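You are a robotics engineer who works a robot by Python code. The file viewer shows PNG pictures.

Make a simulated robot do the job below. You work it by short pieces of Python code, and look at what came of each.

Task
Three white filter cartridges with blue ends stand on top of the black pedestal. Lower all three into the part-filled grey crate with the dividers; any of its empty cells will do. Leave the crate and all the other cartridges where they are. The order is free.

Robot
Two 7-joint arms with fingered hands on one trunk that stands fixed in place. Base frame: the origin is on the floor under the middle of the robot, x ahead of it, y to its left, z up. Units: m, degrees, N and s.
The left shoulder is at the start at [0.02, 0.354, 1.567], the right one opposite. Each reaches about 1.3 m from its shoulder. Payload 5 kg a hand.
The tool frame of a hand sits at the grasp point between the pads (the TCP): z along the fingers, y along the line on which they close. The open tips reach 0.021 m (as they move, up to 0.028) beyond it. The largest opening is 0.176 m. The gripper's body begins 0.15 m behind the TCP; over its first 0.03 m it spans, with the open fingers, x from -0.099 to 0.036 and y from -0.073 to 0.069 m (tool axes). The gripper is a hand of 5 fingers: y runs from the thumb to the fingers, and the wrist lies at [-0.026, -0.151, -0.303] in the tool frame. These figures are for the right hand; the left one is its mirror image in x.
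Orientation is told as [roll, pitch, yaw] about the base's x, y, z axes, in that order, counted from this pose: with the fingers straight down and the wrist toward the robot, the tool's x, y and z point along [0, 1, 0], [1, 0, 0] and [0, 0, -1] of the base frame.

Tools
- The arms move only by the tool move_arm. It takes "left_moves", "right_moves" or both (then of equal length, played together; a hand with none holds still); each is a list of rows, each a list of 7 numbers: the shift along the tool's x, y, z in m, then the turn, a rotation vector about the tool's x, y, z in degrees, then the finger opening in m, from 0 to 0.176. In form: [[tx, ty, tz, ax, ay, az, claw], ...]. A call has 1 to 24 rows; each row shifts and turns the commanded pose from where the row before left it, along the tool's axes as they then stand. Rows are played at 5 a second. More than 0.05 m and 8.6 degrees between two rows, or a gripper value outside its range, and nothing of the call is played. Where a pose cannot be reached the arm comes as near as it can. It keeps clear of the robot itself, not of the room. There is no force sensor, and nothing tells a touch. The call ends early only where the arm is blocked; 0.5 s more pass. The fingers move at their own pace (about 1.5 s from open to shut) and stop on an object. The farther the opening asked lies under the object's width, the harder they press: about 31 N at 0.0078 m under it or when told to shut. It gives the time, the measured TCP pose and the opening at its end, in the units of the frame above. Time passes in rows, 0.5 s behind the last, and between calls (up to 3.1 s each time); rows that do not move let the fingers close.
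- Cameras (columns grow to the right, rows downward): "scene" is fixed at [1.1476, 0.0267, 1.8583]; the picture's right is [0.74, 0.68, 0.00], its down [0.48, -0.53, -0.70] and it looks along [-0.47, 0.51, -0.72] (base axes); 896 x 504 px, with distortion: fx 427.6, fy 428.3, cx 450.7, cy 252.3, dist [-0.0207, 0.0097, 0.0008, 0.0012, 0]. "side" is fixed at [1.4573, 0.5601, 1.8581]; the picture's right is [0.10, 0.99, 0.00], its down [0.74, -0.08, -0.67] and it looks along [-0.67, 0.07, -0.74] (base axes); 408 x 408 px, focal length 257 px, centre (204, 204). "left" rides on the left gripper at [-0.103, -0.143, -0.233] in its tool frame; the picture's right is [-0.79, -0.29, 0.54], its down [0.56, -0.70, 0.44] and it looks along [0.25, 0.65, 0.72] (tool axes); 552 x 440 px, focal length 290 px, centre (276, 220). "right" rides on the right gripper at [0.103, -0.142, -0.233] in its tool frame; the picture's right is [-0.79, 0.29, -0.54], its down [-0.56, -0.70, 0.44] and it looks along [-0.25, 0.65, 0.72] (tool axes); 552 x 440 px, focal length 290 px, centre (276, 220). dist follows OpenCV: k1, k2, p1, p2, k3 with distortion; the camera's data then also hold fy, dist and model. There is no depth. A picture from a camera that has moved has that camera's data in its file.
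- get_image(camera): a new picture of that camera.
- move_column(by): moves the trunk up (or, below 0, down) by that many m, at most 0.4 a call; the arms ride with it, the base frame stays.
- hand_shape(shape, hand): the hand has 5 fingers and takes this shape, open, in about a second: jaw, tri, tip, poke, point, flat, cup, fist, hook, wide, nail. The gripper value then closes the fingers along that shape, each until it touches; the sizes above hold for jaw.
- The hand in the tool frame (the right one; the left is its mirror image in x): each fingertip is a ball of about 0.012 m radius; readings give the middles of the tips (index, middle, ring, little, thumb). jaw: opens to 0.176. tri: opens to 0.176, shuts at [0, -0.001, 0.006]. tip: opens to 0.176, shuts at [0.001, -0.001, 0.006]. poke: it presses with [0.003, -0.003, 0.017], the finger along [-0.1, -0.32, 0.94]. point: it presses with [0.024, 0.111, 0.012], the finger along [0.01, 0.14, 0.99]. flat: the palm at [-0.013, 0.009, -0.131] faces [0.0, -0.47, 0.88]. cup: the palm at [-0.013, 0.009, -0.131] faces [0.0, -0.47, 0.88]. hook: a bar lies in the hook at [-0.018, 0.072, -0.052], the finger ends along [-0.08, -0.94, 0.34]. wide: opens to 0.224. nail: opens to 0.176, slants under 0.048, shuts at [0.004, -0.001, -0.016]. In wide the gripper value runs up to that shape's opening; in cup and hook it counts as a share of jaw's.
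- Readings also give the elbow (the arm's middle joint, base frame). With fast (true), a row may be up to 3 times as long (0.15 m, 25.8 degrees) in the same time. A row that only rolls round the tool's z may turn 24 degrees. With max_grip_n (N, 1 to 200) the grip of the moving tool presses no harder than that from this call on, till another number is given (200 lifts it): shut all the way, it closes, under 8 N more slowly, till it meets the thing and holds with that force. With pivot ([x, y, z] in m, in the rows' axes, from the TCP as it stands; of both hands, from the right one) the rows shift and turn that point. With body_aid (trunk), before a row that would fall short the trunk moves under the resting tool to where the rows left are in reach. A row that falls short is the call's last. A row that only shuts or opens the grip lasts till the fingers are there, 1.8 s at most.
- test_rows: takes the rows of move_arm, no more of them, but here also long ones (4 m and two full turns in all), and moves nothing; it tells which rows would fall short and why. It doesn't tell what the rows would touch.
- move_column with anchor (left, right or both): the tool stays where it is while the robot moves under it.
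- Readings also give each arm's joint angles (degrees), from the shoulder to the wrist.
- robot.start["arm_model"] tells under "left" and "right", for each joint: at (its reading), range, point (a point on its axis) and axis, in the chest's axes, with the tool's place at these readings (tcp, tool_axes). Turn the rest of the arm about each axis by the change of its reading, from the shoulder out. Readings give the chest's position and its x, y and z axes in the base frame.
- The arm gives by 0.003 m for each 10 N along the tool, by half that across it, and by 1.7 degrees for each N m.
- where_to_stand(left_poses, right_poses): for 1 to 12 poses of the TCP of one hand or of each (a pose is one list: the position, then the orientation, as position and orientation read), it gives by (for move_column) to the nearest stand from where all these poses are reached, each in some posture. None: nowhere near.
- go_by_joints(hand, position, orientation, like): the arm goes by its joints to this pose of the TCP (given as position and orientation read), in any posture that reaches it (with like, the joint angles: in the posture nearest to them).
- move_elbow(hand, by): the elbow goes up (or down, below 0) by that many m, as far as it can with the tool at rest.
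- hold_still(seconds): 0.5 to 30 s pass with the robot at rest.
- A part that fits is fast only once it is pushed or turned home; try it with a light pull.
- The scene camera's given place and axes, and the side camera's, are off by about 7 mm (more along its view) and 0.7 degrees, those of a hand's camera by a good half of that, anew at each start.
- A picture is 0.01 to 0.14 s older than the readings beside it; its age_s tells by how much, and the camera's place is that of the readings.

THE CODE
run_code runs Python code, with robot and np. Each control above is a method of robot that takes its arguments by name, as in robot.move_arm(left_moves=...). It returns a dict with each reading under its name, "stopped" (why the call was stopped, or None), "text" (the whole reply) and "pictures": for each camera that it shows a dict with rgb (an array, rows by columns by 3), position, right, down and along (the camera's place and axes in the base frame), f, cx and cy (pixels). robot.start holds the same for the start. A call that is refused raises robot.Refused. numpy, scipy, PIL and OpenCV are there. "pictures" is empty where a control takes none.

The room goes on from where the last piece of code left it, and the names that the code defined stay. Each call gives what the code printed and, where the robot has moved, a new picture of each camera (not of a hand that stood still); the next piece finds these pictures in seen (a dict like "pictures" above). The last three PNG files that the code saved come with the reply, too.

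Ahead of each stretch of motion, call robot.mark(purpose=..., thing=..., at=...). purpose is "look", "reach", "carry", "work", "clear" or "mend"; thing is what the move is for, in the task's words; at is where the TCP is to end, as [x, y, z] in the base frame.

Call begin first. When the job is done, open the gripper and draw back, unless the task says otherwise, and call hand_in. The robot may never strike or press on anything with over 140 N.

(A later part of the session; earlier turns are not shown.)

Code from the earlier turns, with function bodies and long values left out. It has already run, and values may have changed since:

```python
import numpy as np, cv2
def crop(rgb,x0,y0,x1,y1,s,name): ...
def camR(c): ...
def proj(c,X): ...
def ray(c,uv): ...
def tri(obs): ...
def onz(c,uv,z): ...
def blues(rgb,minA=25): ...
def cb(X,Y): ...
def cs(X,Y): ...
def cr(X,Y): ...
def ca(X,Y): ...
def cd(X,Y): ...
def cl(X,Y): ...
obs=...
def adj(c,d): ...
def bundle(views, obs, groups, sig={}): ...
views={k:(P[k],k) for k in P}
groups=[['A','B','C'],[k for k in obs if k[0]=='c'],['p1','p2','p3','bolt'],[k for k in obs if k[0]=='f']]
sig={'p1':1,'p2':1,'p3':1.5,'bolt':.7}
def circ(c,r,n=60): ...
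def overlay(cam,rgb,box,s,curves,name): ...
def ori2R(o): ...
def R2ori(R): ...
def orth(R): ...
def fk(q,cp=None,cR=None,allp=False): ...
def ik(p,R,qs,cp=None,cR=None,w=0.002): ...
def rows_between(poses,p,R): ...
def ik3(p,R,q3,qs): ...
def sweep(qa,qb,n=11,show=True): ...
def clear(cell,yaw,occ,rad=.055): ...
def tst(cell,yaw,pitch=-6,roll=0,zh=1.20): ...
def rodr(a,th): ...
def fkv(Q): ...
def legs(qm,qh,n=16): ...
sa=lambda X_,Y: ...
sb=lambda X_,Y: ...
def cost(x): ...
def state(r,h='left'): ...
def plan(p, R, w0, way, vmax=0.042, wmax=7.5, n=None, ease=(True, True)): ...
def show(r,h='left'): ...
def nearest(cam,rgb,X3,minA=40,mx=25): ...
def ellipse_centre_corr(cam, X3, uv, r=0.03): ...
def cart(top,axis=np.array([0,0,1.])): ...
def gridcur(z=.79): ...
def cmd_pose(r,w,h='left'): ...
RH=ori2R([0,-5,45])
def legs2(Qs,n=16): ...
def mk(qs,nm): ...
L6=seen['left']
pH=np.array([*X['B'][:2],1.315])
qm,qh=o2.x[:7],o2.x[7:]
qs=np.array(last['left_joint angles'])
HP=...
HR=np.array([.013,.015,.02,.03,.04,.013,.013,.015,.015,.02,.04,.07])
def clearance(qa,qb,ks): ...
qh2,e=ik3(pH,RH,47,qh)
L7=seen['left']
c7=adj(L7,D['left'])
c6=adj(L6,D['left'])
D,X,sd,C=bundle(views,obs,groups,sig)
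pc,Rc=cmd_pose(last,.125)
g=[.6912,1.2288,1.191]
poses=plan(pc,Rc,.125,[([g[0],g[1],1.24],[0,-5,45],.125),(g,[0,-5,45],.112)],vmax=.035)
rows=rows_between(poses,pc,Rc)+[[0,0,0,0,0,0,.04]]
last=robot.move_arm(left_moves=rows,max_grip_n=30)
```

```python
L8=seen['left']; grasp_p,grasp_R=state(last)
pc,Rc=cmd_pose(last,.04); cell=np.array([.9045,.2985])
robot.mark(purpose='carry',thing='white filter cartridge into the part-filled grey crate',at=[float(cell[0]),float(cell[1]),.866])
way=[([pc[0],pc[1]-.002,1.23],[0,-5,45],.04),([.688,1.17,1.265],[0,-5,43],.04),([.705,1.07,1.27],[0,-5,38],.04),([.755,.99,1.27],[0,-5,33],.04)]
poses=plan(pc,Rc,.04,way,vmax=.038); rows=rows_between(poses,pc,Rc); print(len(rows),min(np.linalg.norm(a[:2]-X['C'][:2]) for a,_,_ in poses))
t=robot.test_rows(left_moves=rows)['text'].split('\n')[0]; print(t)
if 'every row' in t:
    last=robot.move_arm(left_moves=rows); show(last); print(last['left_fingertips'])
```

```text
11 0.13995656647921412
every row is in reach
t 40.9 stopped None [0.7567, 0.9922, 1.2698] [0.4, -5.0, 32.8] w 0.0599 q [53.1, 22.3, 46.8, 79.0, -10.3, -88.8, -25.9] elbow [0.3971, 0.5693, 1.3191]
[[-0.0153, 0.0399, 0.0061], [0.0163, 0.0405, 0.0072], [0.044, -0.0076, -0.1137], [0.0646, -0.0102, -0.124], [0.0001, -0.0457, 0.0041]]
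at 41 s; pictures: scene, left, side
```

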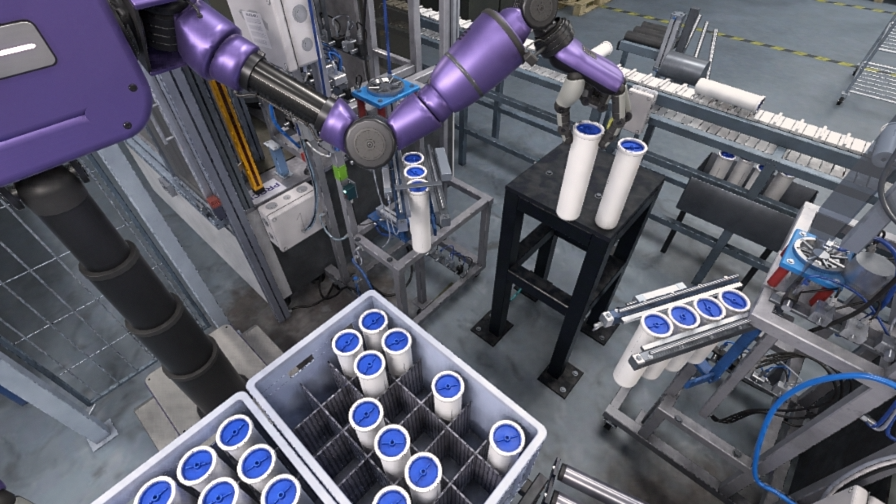

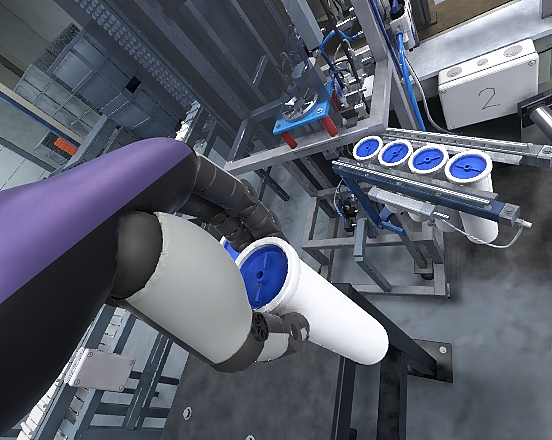

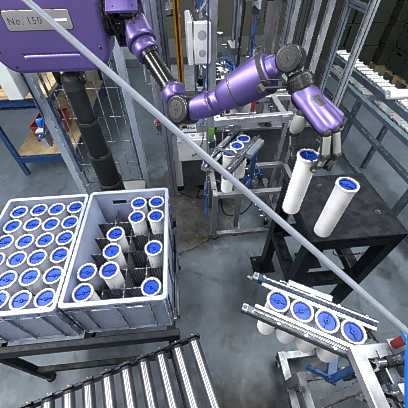

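```python
pc,Rc=cmd_pose(last,.04)
top_t=grasp_R.T@(np.array([.6912,1.2285,1.218])-grasp_p); print(top_t)
o=[0,-5,-5]; tgt=np.array([*cell,.8935])-ori2R(o)@top_t
way=[([.86,.76,1.268],[0,-5,20],.04),([.90,.50,1.255],[0,-5,4],.04),([tgt[0],tgt[1],1.205],o,.04)]
poses=plan(pc,Rc,.04,way,vmax=.046); rows=rows_between(poses,pc,Rc); print(len(rows))
t=robot.test_rows(left_moves=rows)['text'].split('\n')[0]; print(t)
if 'every row' in t:
    last=robot.move_arm(left_moves=rows); show(last)
    L9=robot.get_image(camera='left')['pictures']['left']; R9=robot.get_image(camera='right')['pictures']['right']; S9=robot.get_image(camera='scene')['pictures']['scene']
    p,R=state(last); top=p+R@top_t; ax=R@grasp_R.T@np.array([0,0,1.]); print(top,top-.288*ax)
    cur=cart(top,ax)+gridcur(.794)
    overlay(adj(L9,D['left']),L9['rgb'],(220,200,552,440),4,cur,'a.png')
    overlay(C['scene'],S9['rgb'],(340,300,560,504),5,cur,'b.png')
    overlay(adj(R9,D['right']),R9['rgb'],(0,0,220,200),5,cur,'c.png')
```

```text
[-0.00028284  0.00126446 -0.02688849]
18
every row is in reach
t 45.0 stopped None [0.9068, 0.2975, 1.2046] [-0.1, -4.9, -5.0] w 0.0597 q [40.5, 13.0, -14.7, 96.5, 15.3, -90.0, 12.1] elbow [0.3644, 0.458, 1.2261]
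[0.90574645 0.29735536 1.23149868] [0.9062035  0.29681257 0.94349956]
at 45 s; pictures: scene, left, side, a.png, b.png, c.png
```

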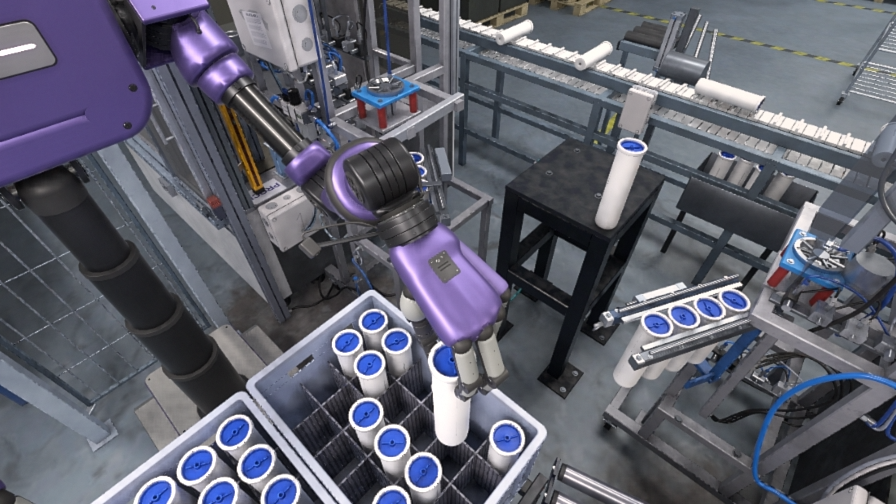

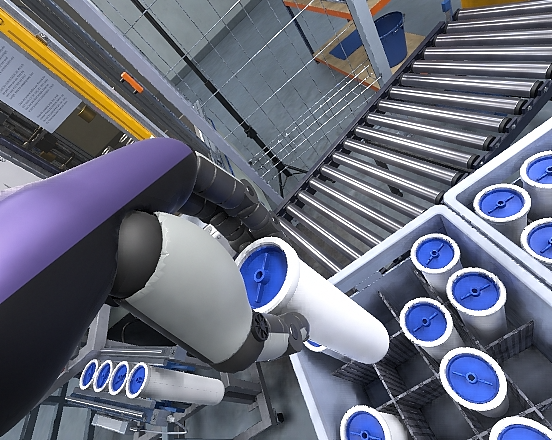

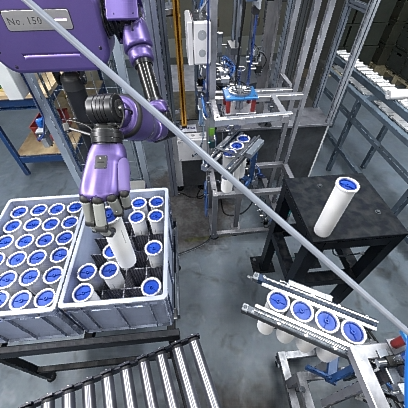

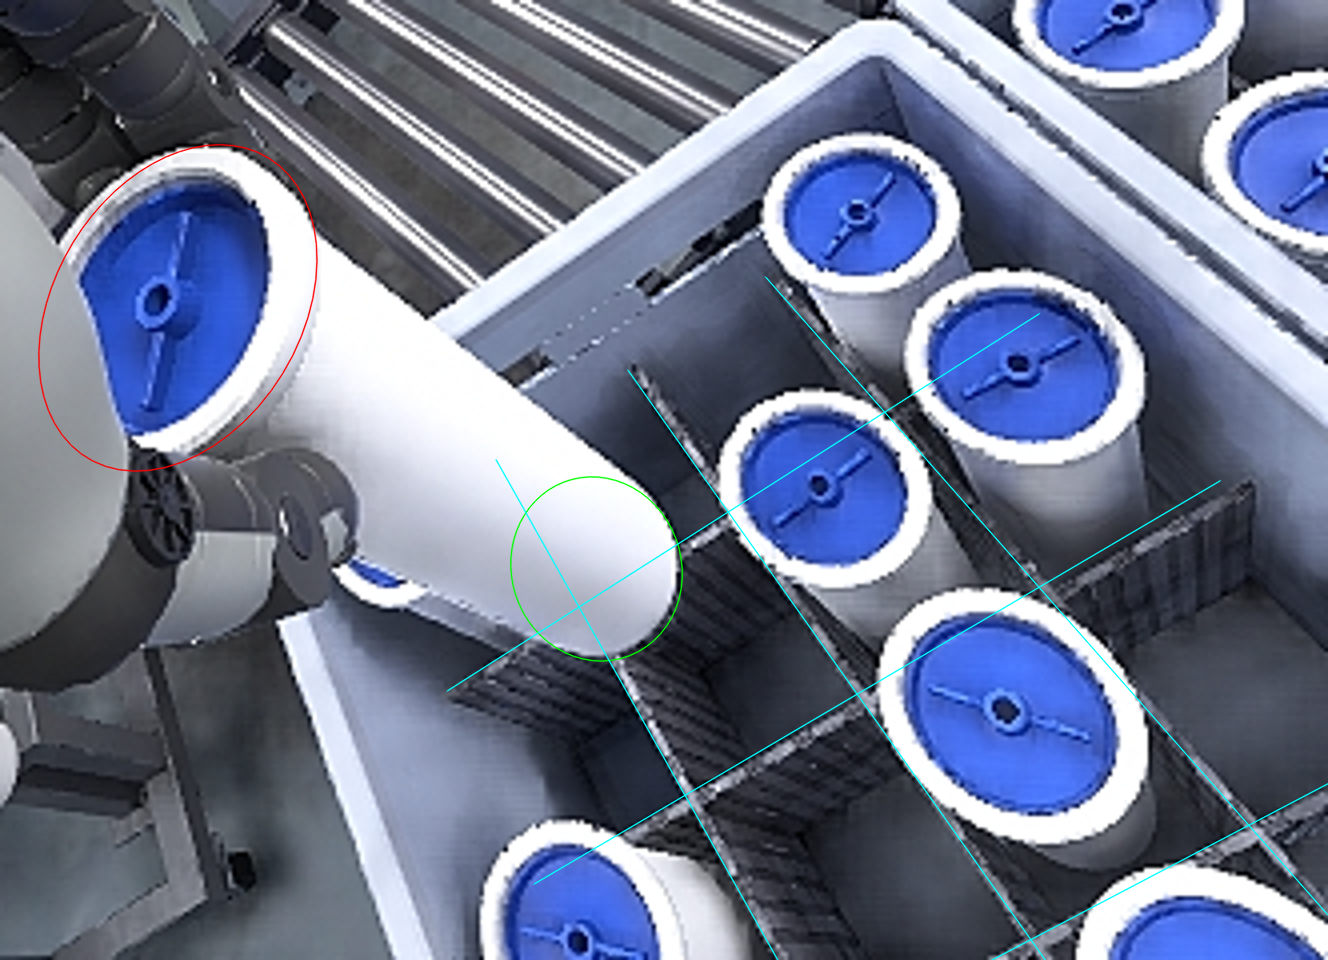

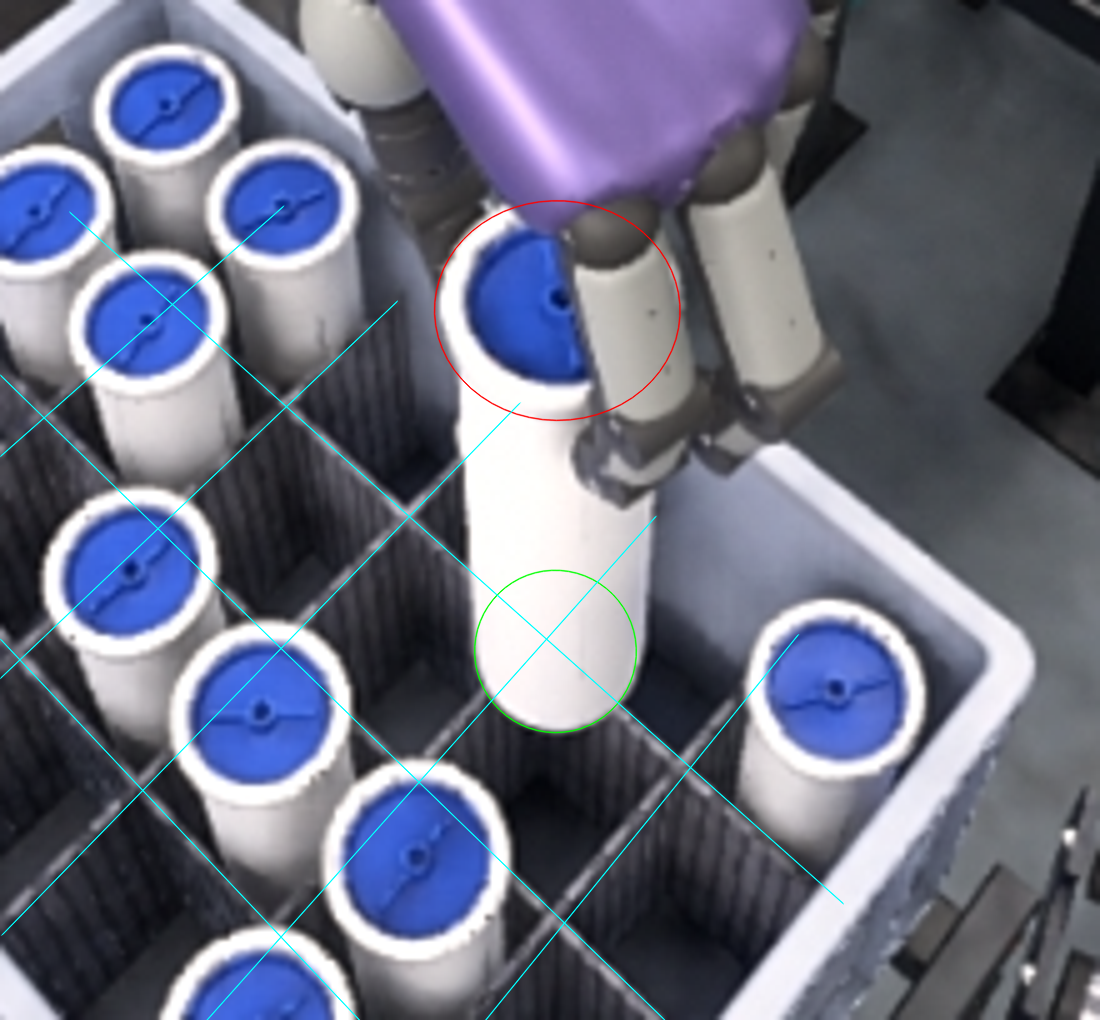

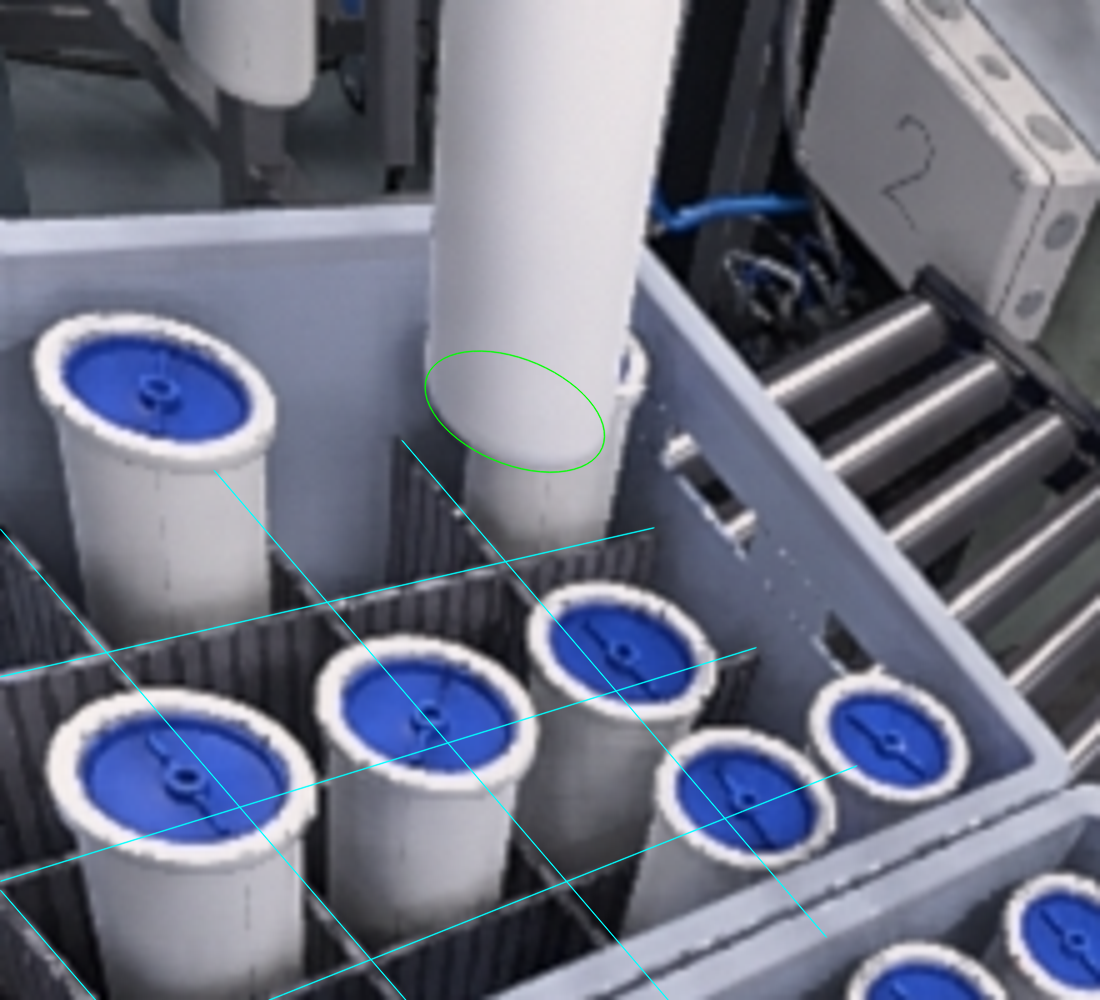

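```python
pc,Rc=cmd_pose(last,.04); print(pc,R2ori(Rc))
tgt=np.array([.903,.298,.892])-ori2R(o)@top_t; print(tgt)
way=[([tgt[0],tgt[1],1.15],o,.04),([tgt[0],tgt[1],1.0],o,.04),([tgt[0],tgt[1],tgt[2]+.012],o,.04)]
poses=plan(pc,Rc,.04,way,vmax=.03)+[(np.array([tgt[0],tgt[1],tgt[2]+.005]),ori2R(o),.04),(tgt,ori2R(o),.04)]
rows=rows_between(poses,pc,Rc); print(len(rows))
t=robot.test_rows(left_moves=rows)['text'].split('\n')[0]; print(t)
if 'every row' in t:
    last=robot.move_arm(left_moves=rows); show(last); print(last['left_fingertips'])
    L10=robot.get_image(camera='left')['pictures']['left']; R10=robot.get_image(camera='right')['pictures']['right']
    p,R=state(last); top=p+R@top_t; print(top)
    cur=cart(np.r_[top[:2],.8925])[:1]+cart(X['nA'])[:1]+cart(X['c41'])[:1]+gridcur(.794)
    overlay(adj(L10,D['left']),L10['rgb'],(200,150,480,420),4,cur,'a.png')
    overlay(adj(R10,D['right']),R10['rgb'],(0,30,200,200),6,cur,'b.png')
```

```text
[0.90512508 0.29856994 1.20491773] [ 0.03204748 -5.00453519 -5.02967893]
[0.90410437 0.2981873  0.86510362]
16
every row is in reach
t 48.6 stopped None [0.9039, 0.2963, 0.8653] [-0.2, -4.9, -5.0] w 0.0595 q [26.2, 13.3, -20.9, 75.4, 11.4, -54.3, 13.8] elbow [0.2674, 0.4564, 1.1484]
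[[-0.0151, 0.0388, 0.0066], [0.0159, 0.0418, 0.0063], [0.044, -0.0076, -0.1137], [0.0656, -0.0102, -0.1245], [0.0001, -0.0457, 0.0041]]
[0.90285051 0.29620211 0.89219905]
at 49 s; pictures: scene, left, side, a.png, b.png
```

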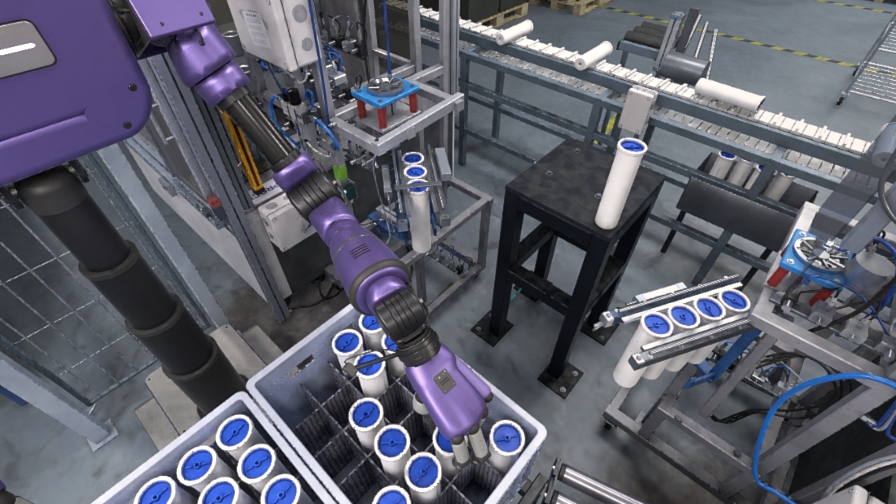

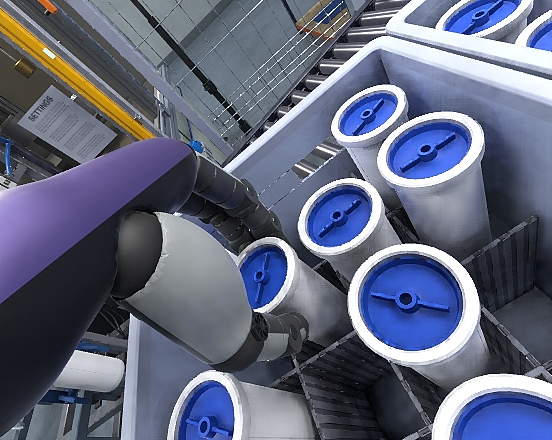

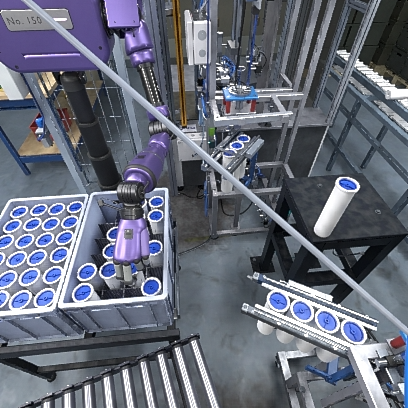

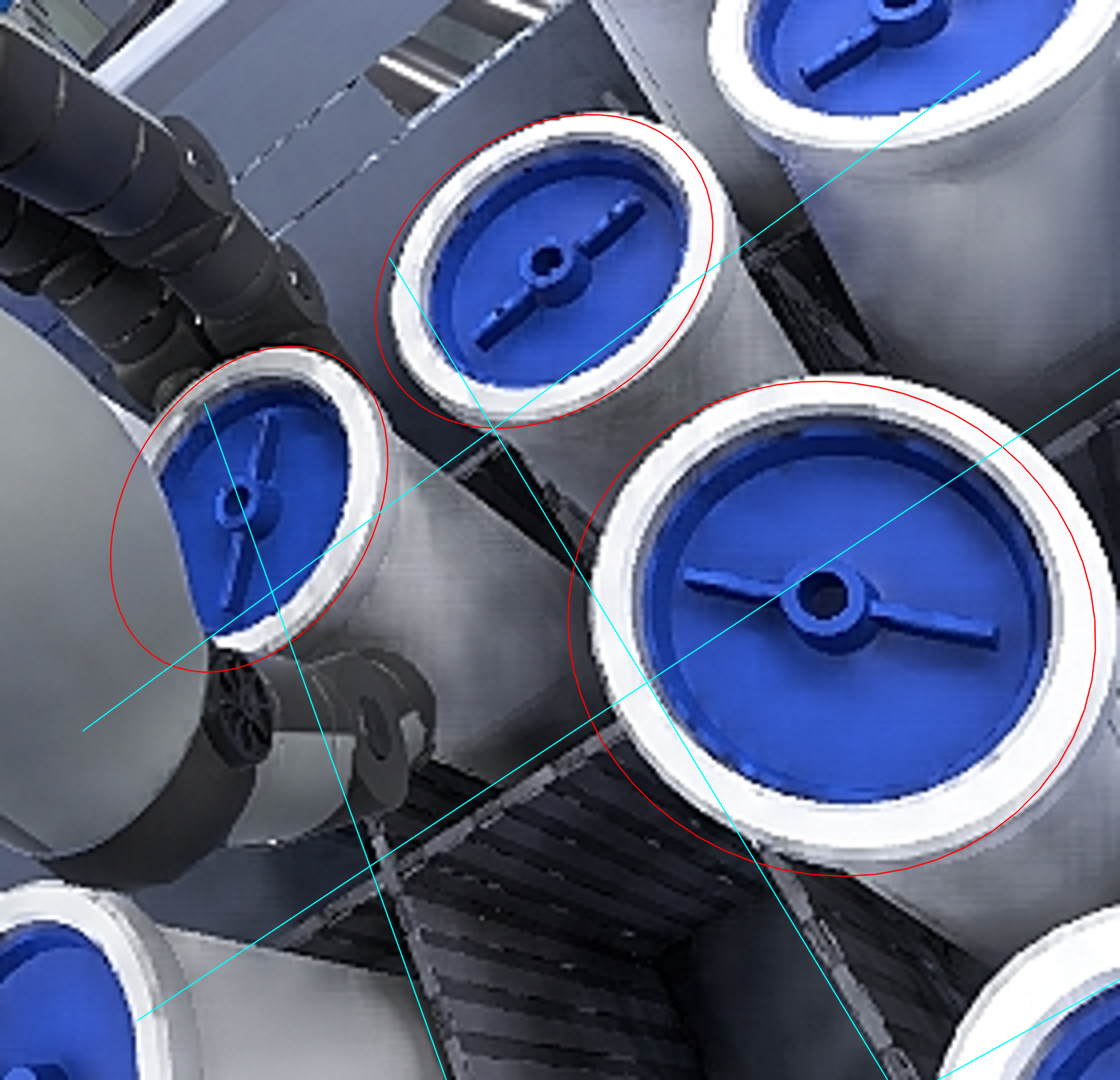

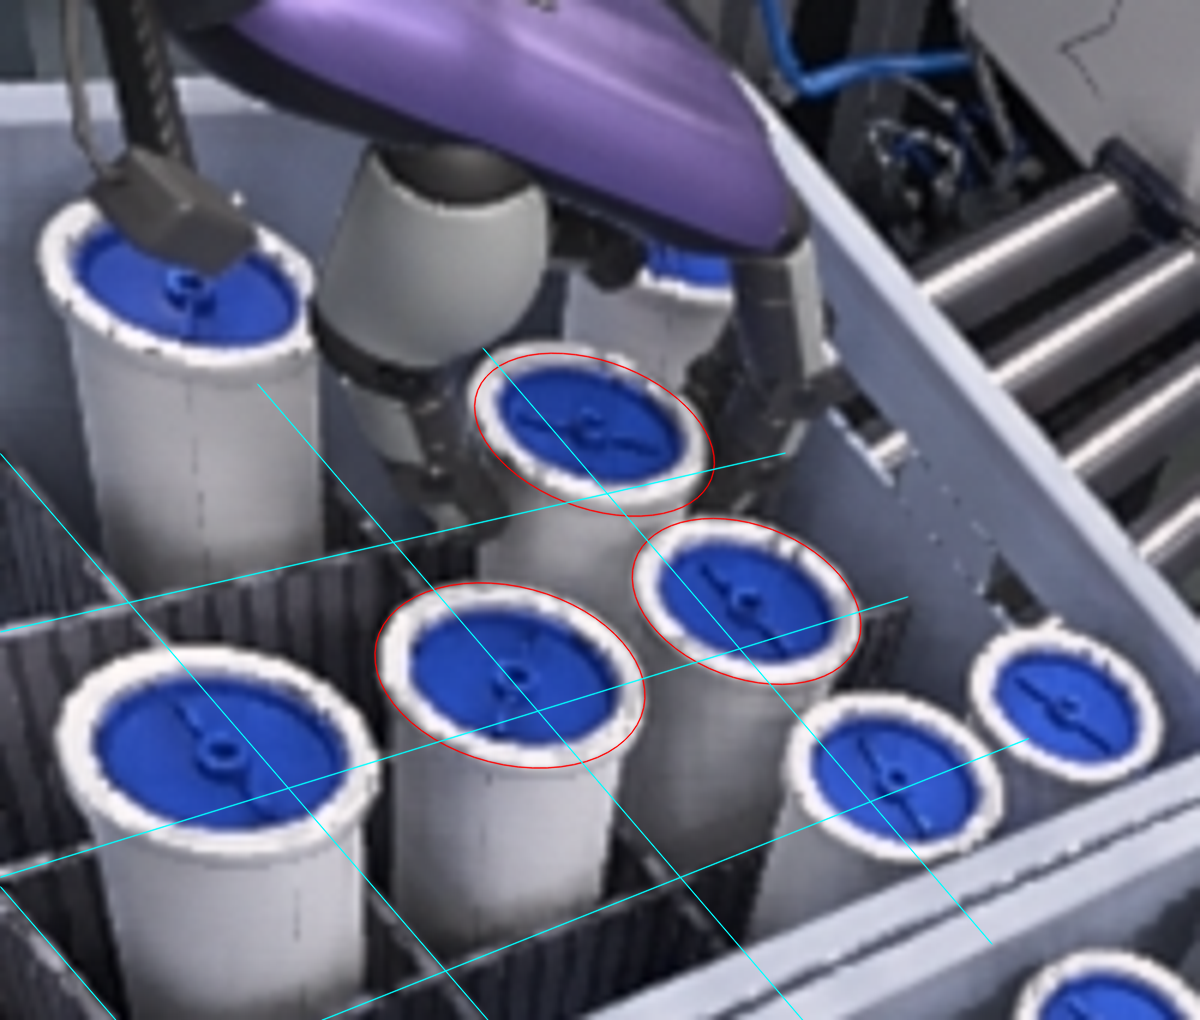

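```python
pc,Rc=cmd_pose(last,.04); print(pc,R2ori(Rc))
robot.mark(purpose='clear',thing='white filter cartridge in the crate',at=[float(pc[0]+.005),float(pc[1]+.02),1.02])
o=R2ori(Rc)
poses=[(pc,Rc,.098)]+plan(pc,Rc,.098,[([pc[0],pc[1],.935],o,.098),([pc[0]+.005,pc[1]+.02,1.02],o+[0,0,1],.115)],vmax=.04)
rows=rows_between(poses,pc,Rc); rows[0][:6]=[0]*6; print(len(rows))
last=robot.move_arm(left_moves=rows); show(last)
pc,Rc=cmd_pose(last,.115)
for pitch,yaw in ((-5,42),(-5,50),(-6,46),(-7,46),(-8,46)):
    oc=[0,pitch,yaw]
    seq=[([.94,.58,1.22],ori2R([0,-5,15]),.12),([.91,.92,1.29],ori2R([0,-6,35]),.12),([*X['C'][:2],1.275],ori2R(oc),.12),([*X['C'][:2],1.19],ori2R(oc),.12),([X['C'][0]+.012,X['C'][1]+.012,1.19],ori2R(oc),.12)]
    q,e=ik3(np.r_[X['C'][:2],1.19],ori2R(oc),-15,np.array([60,50,-15,35,40,-55,5.]))
    print(oc,robot.test_rows(left_moves=rows_between(seq,pc,Rc))['text'].split('\n')[0][:140],q.round(0),fk(q,allp=True)[2][3].round(2))
```

```text
[0.90392764 0.29794503 0.86503003] [ 0.00092217 -5.01345152 -5.00977623]
8
t 51.7 stopped None [0.9091, 0.3167, 1.0205] [-0.1, -5.0, -4.2] w 0.1143 q [30.4, 16.2, -18.3, 88.4, 14.5, -70.7, 14.0] elbow [0.2944, 0.4836, 1.1751]
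[0, -5, 42] left hand would fall short: row 5 (row 5: the arm is stretched; short by 0.004 m and 0.0 degrees; the last pose is in reach with the trunk m [ 59.  53. -15.  35.  34. -57.   9.] [0.32 0.75 1.44]
[0, -5, 50] every row is in reach [ 59.  52. -15.  37.  26. -60.  20.] [0.33 0.74 1.43]
[0, -6, 46] every row is in reach [ 57.  53. -15.  39.  30. -58.  16.] [0.31 0.75 1.42]
[0, -7, 46] every row is in reach [ 55.  54. -15.  41.  31. -57.  17.] [0.31 0.75 1.42]
[0, -8, 46] every row is in reach [ 53.  55. -15.  43.  31. -57.  19.] [0.3  0.76 1.41]
at 52 s; pictures: scene, left, side
```

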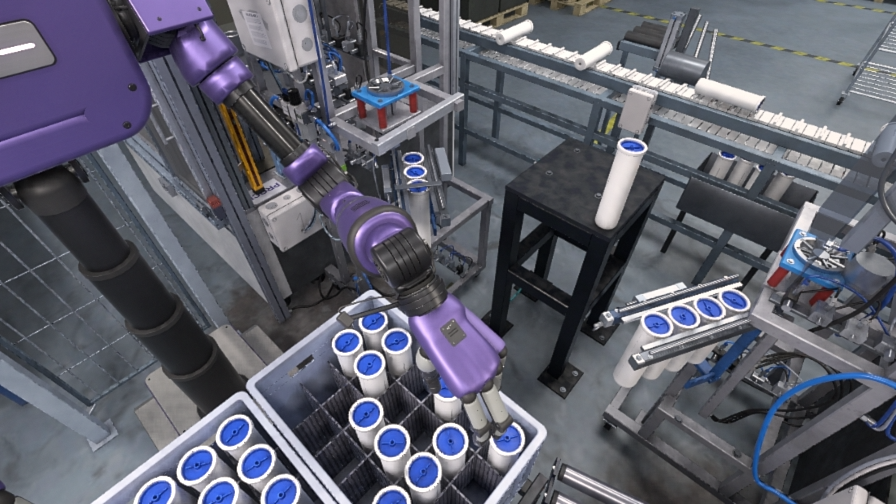

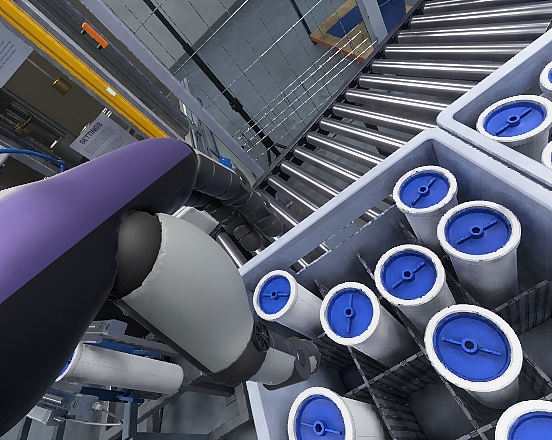

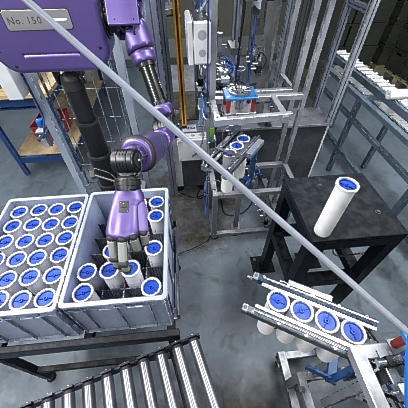

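```python
oc=[0,-5.5,48]
way=[([.955,.55,1.19],[0,-5,12],.125),([.93,.88,1.29],[0,-5.5,33],.125),([*X['C'][:2],1.275],oc,.125)]
poses=plan(pc,Rc,.115,way,vmax=.046); rows=rows_between(poses,pc,Rc); print(len(rows))
boxes=[([-.1,.72,0],[.225,1.2,1.18]),([.03,.77,0],[.205,.96,1.29]),([-.03,.70,0],[.03,.76,2]),([.1,.70,0],[.43,1.0,1.04])]
def armclear(poses,q3,q):
    m=9
    for a,b,_ in poses:
        q,e=ik3(a,b,q3,q); J=fk(q,allp=True)[2]; Pn=np.r_[np.linspace(J[1],J[3],8),np.linspace(J[3],J[5],8)]
        for lo,hi in boxes: m=min(m,np.linalg.norm(np.maximum(np.maximum(np.array(lo)-Pn,Pn-np.array(hi)),0),axis=1).min())
    return round(m,3)
cl_=[armclear(poses[::2],q3,np.array(last['left_joint angles'])) for q3 in (10,-20,-45,-70)]; print(cl_)
t=robot.test_rows(left_moves=rows)['text'].split('\n')[0]; print(t)
if 'every row' in t and min(cl_)>.12:
    robot.mark(purpose='reach',thing='white filter cartridge on the pedestal (last one)',at=[float(X['C'][0]),float(X['C'][1]),1.191])
    last=robot.move_arm(left_moves=rows); show(last)
    L11=robot.get_image(camera='left')['pictures']['left']; c11=adj(L11,D['left'])
    uv=ellipse_centre_corr(c11,X['C'],nearest(c11,L11['rgb'],X['C'],300)); print(uv,proj(c11,X['C']),onz(c11,uv,X['C'][2]),X['C'])
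```

```text
22
[np.float64(0.224), np.float64(0.181), np.float64(0.187), np.float64(0.183)]
every row is in reach
t 56.6 stopped None [0.8334, 1.1283, 1.2776] [0.0, -5.1, 48.0] w 0.1242 q [62.4, 48.1, 1.9, 40.0, 13.0, -67.6, 10.1] elbow [0.3306, 0.7276, 1.4502]
(np.float64(304.84797903400096), np.float64(301.0283718795055)) [[306.46038215 301.02144359]] [0.83368307 1.13034504 1.21909013] [0.83437177 1.12833437 1.21909013]
at 57 s; pictures: scene, left, side
```

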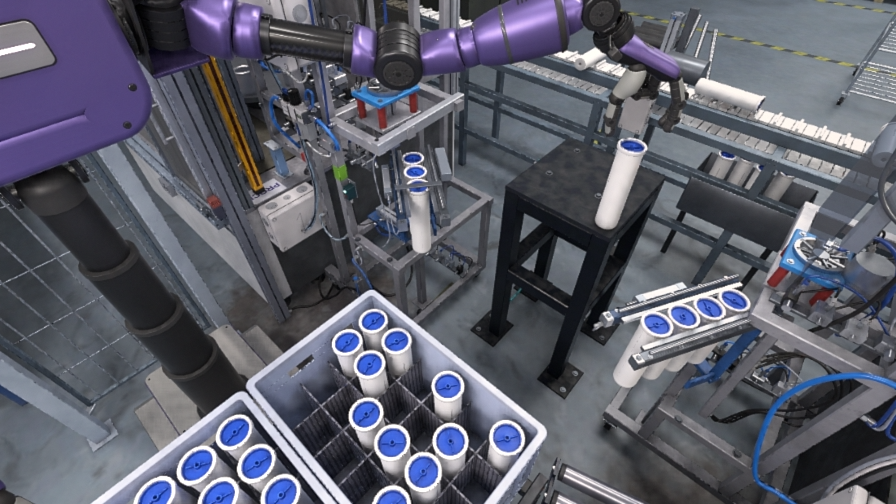

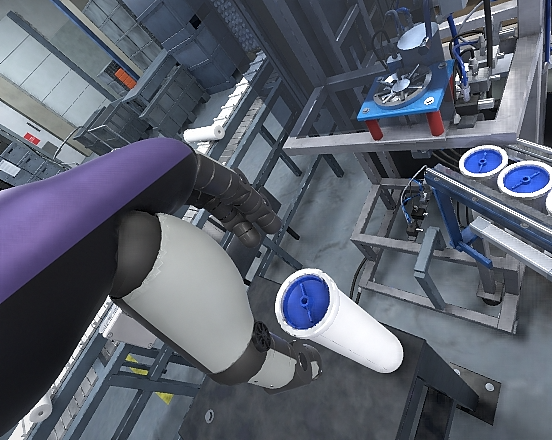

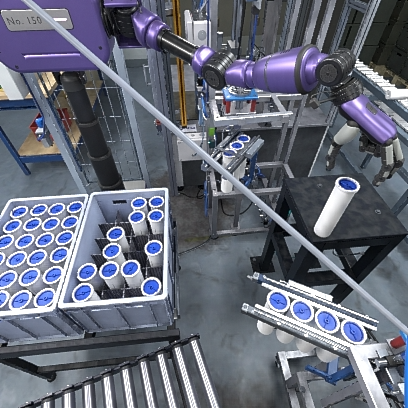

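```python
pc,Rc=cmd_pose(last,.125); print(pc,R2ori(Rc))
g=[.8342,1.1297,1.191]
robot.mark(purpose='reach',thing='white filter cartridge on the pedestal (last one)',at=g)
poses=plan(pc,Rc,.125,[([g[0],g[1],1.238],oc,.125),(g,oc,.112)],vmax=.03)
rows=rows_between(poses,pc,Rc)+[[0,0,0,0,0,0,.04]]; print(len(rows))
t=robot.test_rows(left_moves=rows)['text'].split('\n')[0]; print(t)
if 'every row' in t:
    last=robot.move_arm(left_moves=rows,max_grip_n=30); show(last); print(last['left_fingertips'])
```

```text
[0.83432785 1.12851258 1.27500802] [ 0.00533771 -5.51558075 48.00523294]
6
every row is in reach
t 59.7 stopped None [0.835, 1.1297, 1.1913] [0.1, -5.1, 48.0] w 0.0576 q [57.9, 46.8, 3.0, 36.2, 13.7, -60.4, 10.7] elbow [0.3285, 0.7199, 1.4236]
[[-0.0146, 0.0405, 0.0067], [0.0157, 0.0408, 0.0075], [0.0422, -0.0118, -0.107], [0.0627, -0.0117, -0.1173], [0.0004, -0.0454, 0.0046]]
at 60 s; pictures: scene, left, side
```

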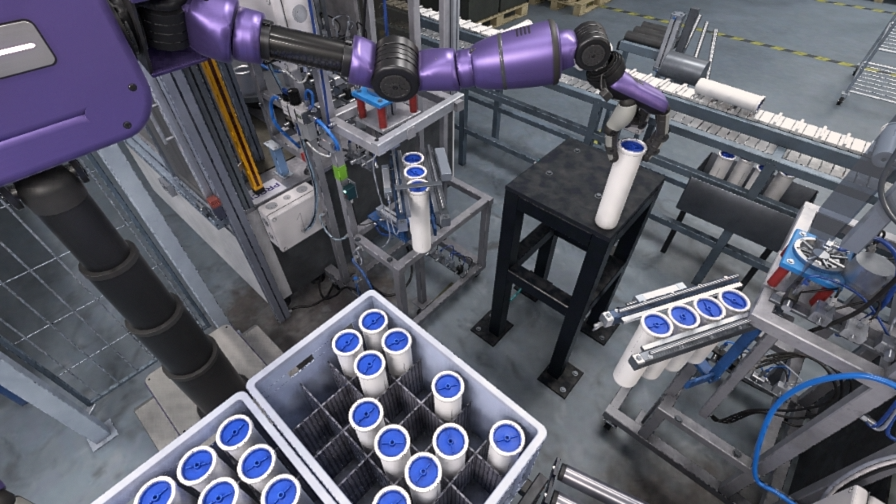

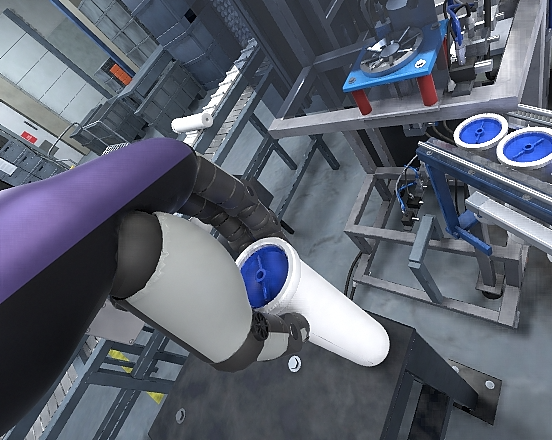

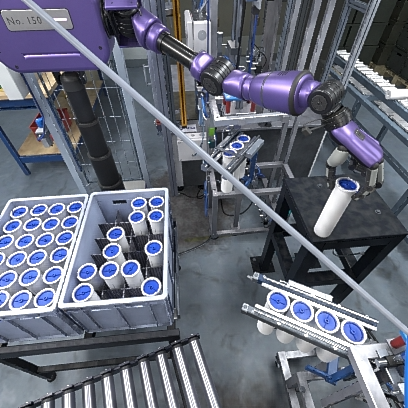

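```python
grasp_p,grasp_R=state(last); pc,Rc=cmd_pose(last,.04); cell=np.array([.717,.1195])
top_t=grasp_R.T@(np.array([.8342,1.1295,1.218])-grasp_p); print(top_t)
o=[0,-5.3,3]; tgt=np.array([*cell,.892])-ori2R(o)@top_t; print(tgt)
p1=plan(pc,Rc,.04,[([pc[0],pc[1]-.002,1.228],oc,.04),([.842,1.085,1.262],[0,-5.5,46],.04),([.852,1.02,1.268],[0,-5.5,42],.04)],vmax=.036)
way2=[([.87,.78,1.268],[0,-5.4,28],.04),([.81,.42,1.25],[0,-5.3,11],.04),([tgt[0],tgt[1],1.21],o,.04)]
p2=plan(p1[-1][0],p1[-1][1],.04,way2,vmax=.047); print(len(p1),len(p2))
down=[(np.r_[tgt[:2],z],ori2R(o),.04) for z in (1.1,1.0,.865)]
allp=p1+p2+down
print([armclear(allp[::2]+down,q3,np.array(last['left_joint angles'])) for q3 in (-20,-45,-70)])
t=robot.test_rows(left_moves=rows_between((p1+p2)[1::2]+[p2[-1]]+down,pc,Rc))['text'].split('\n')[0]; print(t)
if 'every row' in t:
    robot.mark(purpose='carry',thing='white filter cartridge into the part-filled grey crate',at=[float(v) for v in tgt])
    last=robot.move_arm(left_moves=rows_between(p1,pc,Rc)); show(last); print(last['left_fingertips'])
```

```text
[ 0.00050721  0.00169225 -0.02665425]
[0.71780253 0.11903415 0.86530339]
7 22
[np.float64(0.106), np.float64(0.152), np.float64(0.152)]
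every row is in reach
t 62.3 stopped None [0.8527, 1.0193, 1.2695] [-0.1, -5.5, 42.1] w 0.0579 q [50.2, 45.8, 3.8, 60.1, 17.2, -76.0, 14.3] elbow [0.3091, 0.7132, 1.378]
[[-0.0146, 0.0405, 0.0067], [0.0151, 0.0401, 0.0071], [0.0445, -0.0088, -0.1152], [0.0643, -0.0095, -0.1246], [0.0004, -0.0454, 0.0046]]
at 62 s; pictures: scene, left, side
```

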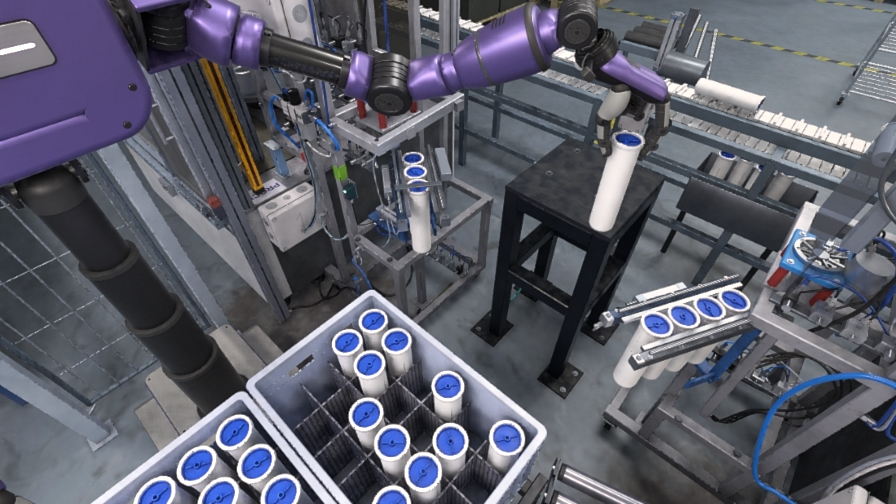

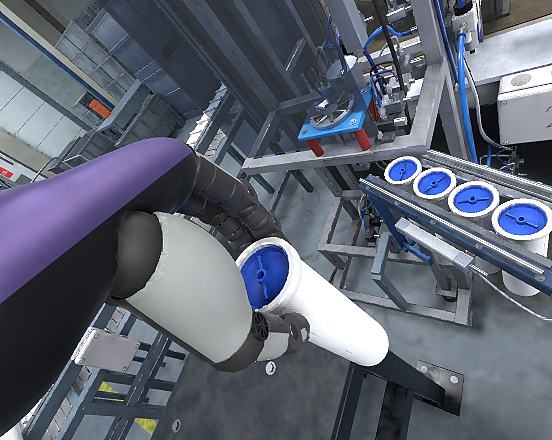

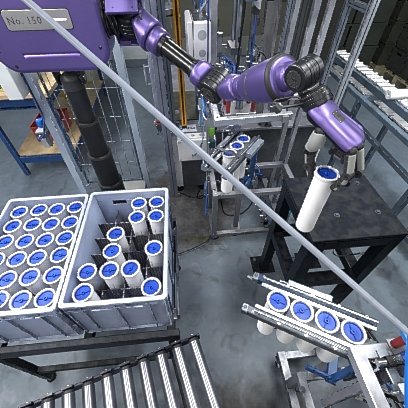

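```python
pc,Rc=cmd_pose(last,.04)
way2=[([.925,.78,1.275],[0,-5.4,30],.04),([.87,.42,1.26],[0,-5.3,13],.04),([tgt[0],tgt[1],1.21],o,.04)]
p2=plan(pc,Rc,.04,way2,vmax=.047); print(len(p2))
qn=np.array(last['left_joint angles'])
cl_=[armclear(p2[::2],q3,qn) for q3 in (5,-10,-25,-45)]; print(cl_,[armclear(down,q3,np.array([20,10,q3,95,0,-70,30.])) for q3 in (-25,-45,-70)])
rows=rows_between(p2,pc,Rc)
t=robot.test_rows(left_moves=rows)['text'].split('\n')[0]; print(t)
if 'every row' in t and min(cl_)>.125 and len(rows)<=24:
    last=robot.move_arm(left_moves=rows); show(last)
    L12=robot.get_image(camera='left')['pictures']['left']; R12=robot.get_image(camera='right')['pictures']['right']; S12=robot.get_image(camera='scene')['pictures']['scene']
    p,R=state(last); top=p+R@top_t; ax=R@grasp_R.T@np.array([0,0,1.]); print(top,top-.288*ax)
    cur=cart(top,ax)+gridcur(.794)
    overlay(adj(L12,D['left']),L12['rgb'],(220,200,552,440),4,cur,'a.png')
    overlay(C['scene'],S12['rgb'],(220,320,440,504),5,cur,'b.png')
    overlay(adj(R12,D['right']),R12['rgb'],(0,40,220,260),5,cur,'c.png')
```

```text
23
[np.float64(0.167), np.float64(0.148), np.float64(0.163), np.float64(0.169)] [np.float64(0.345), np.float64(0.245), np.float64(0.203)]
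every row is in reach
t 67.8 stopped None [0.7152, 0.1198, 1.2086] [-0.2, -5.1, 3.0] w 0.0579 q [37.3, 12.1, -39.0, 120.1, 4.5, -109.1, 44.0] elbow [0.3372, 0.4351, 1.1974]
[0.71448584 0.12036364 1.23529723] [0.71456409 0.1188637  0.94730115]
at 68 s; pictures: scene, left, side, a.png, b.png, c.png
```

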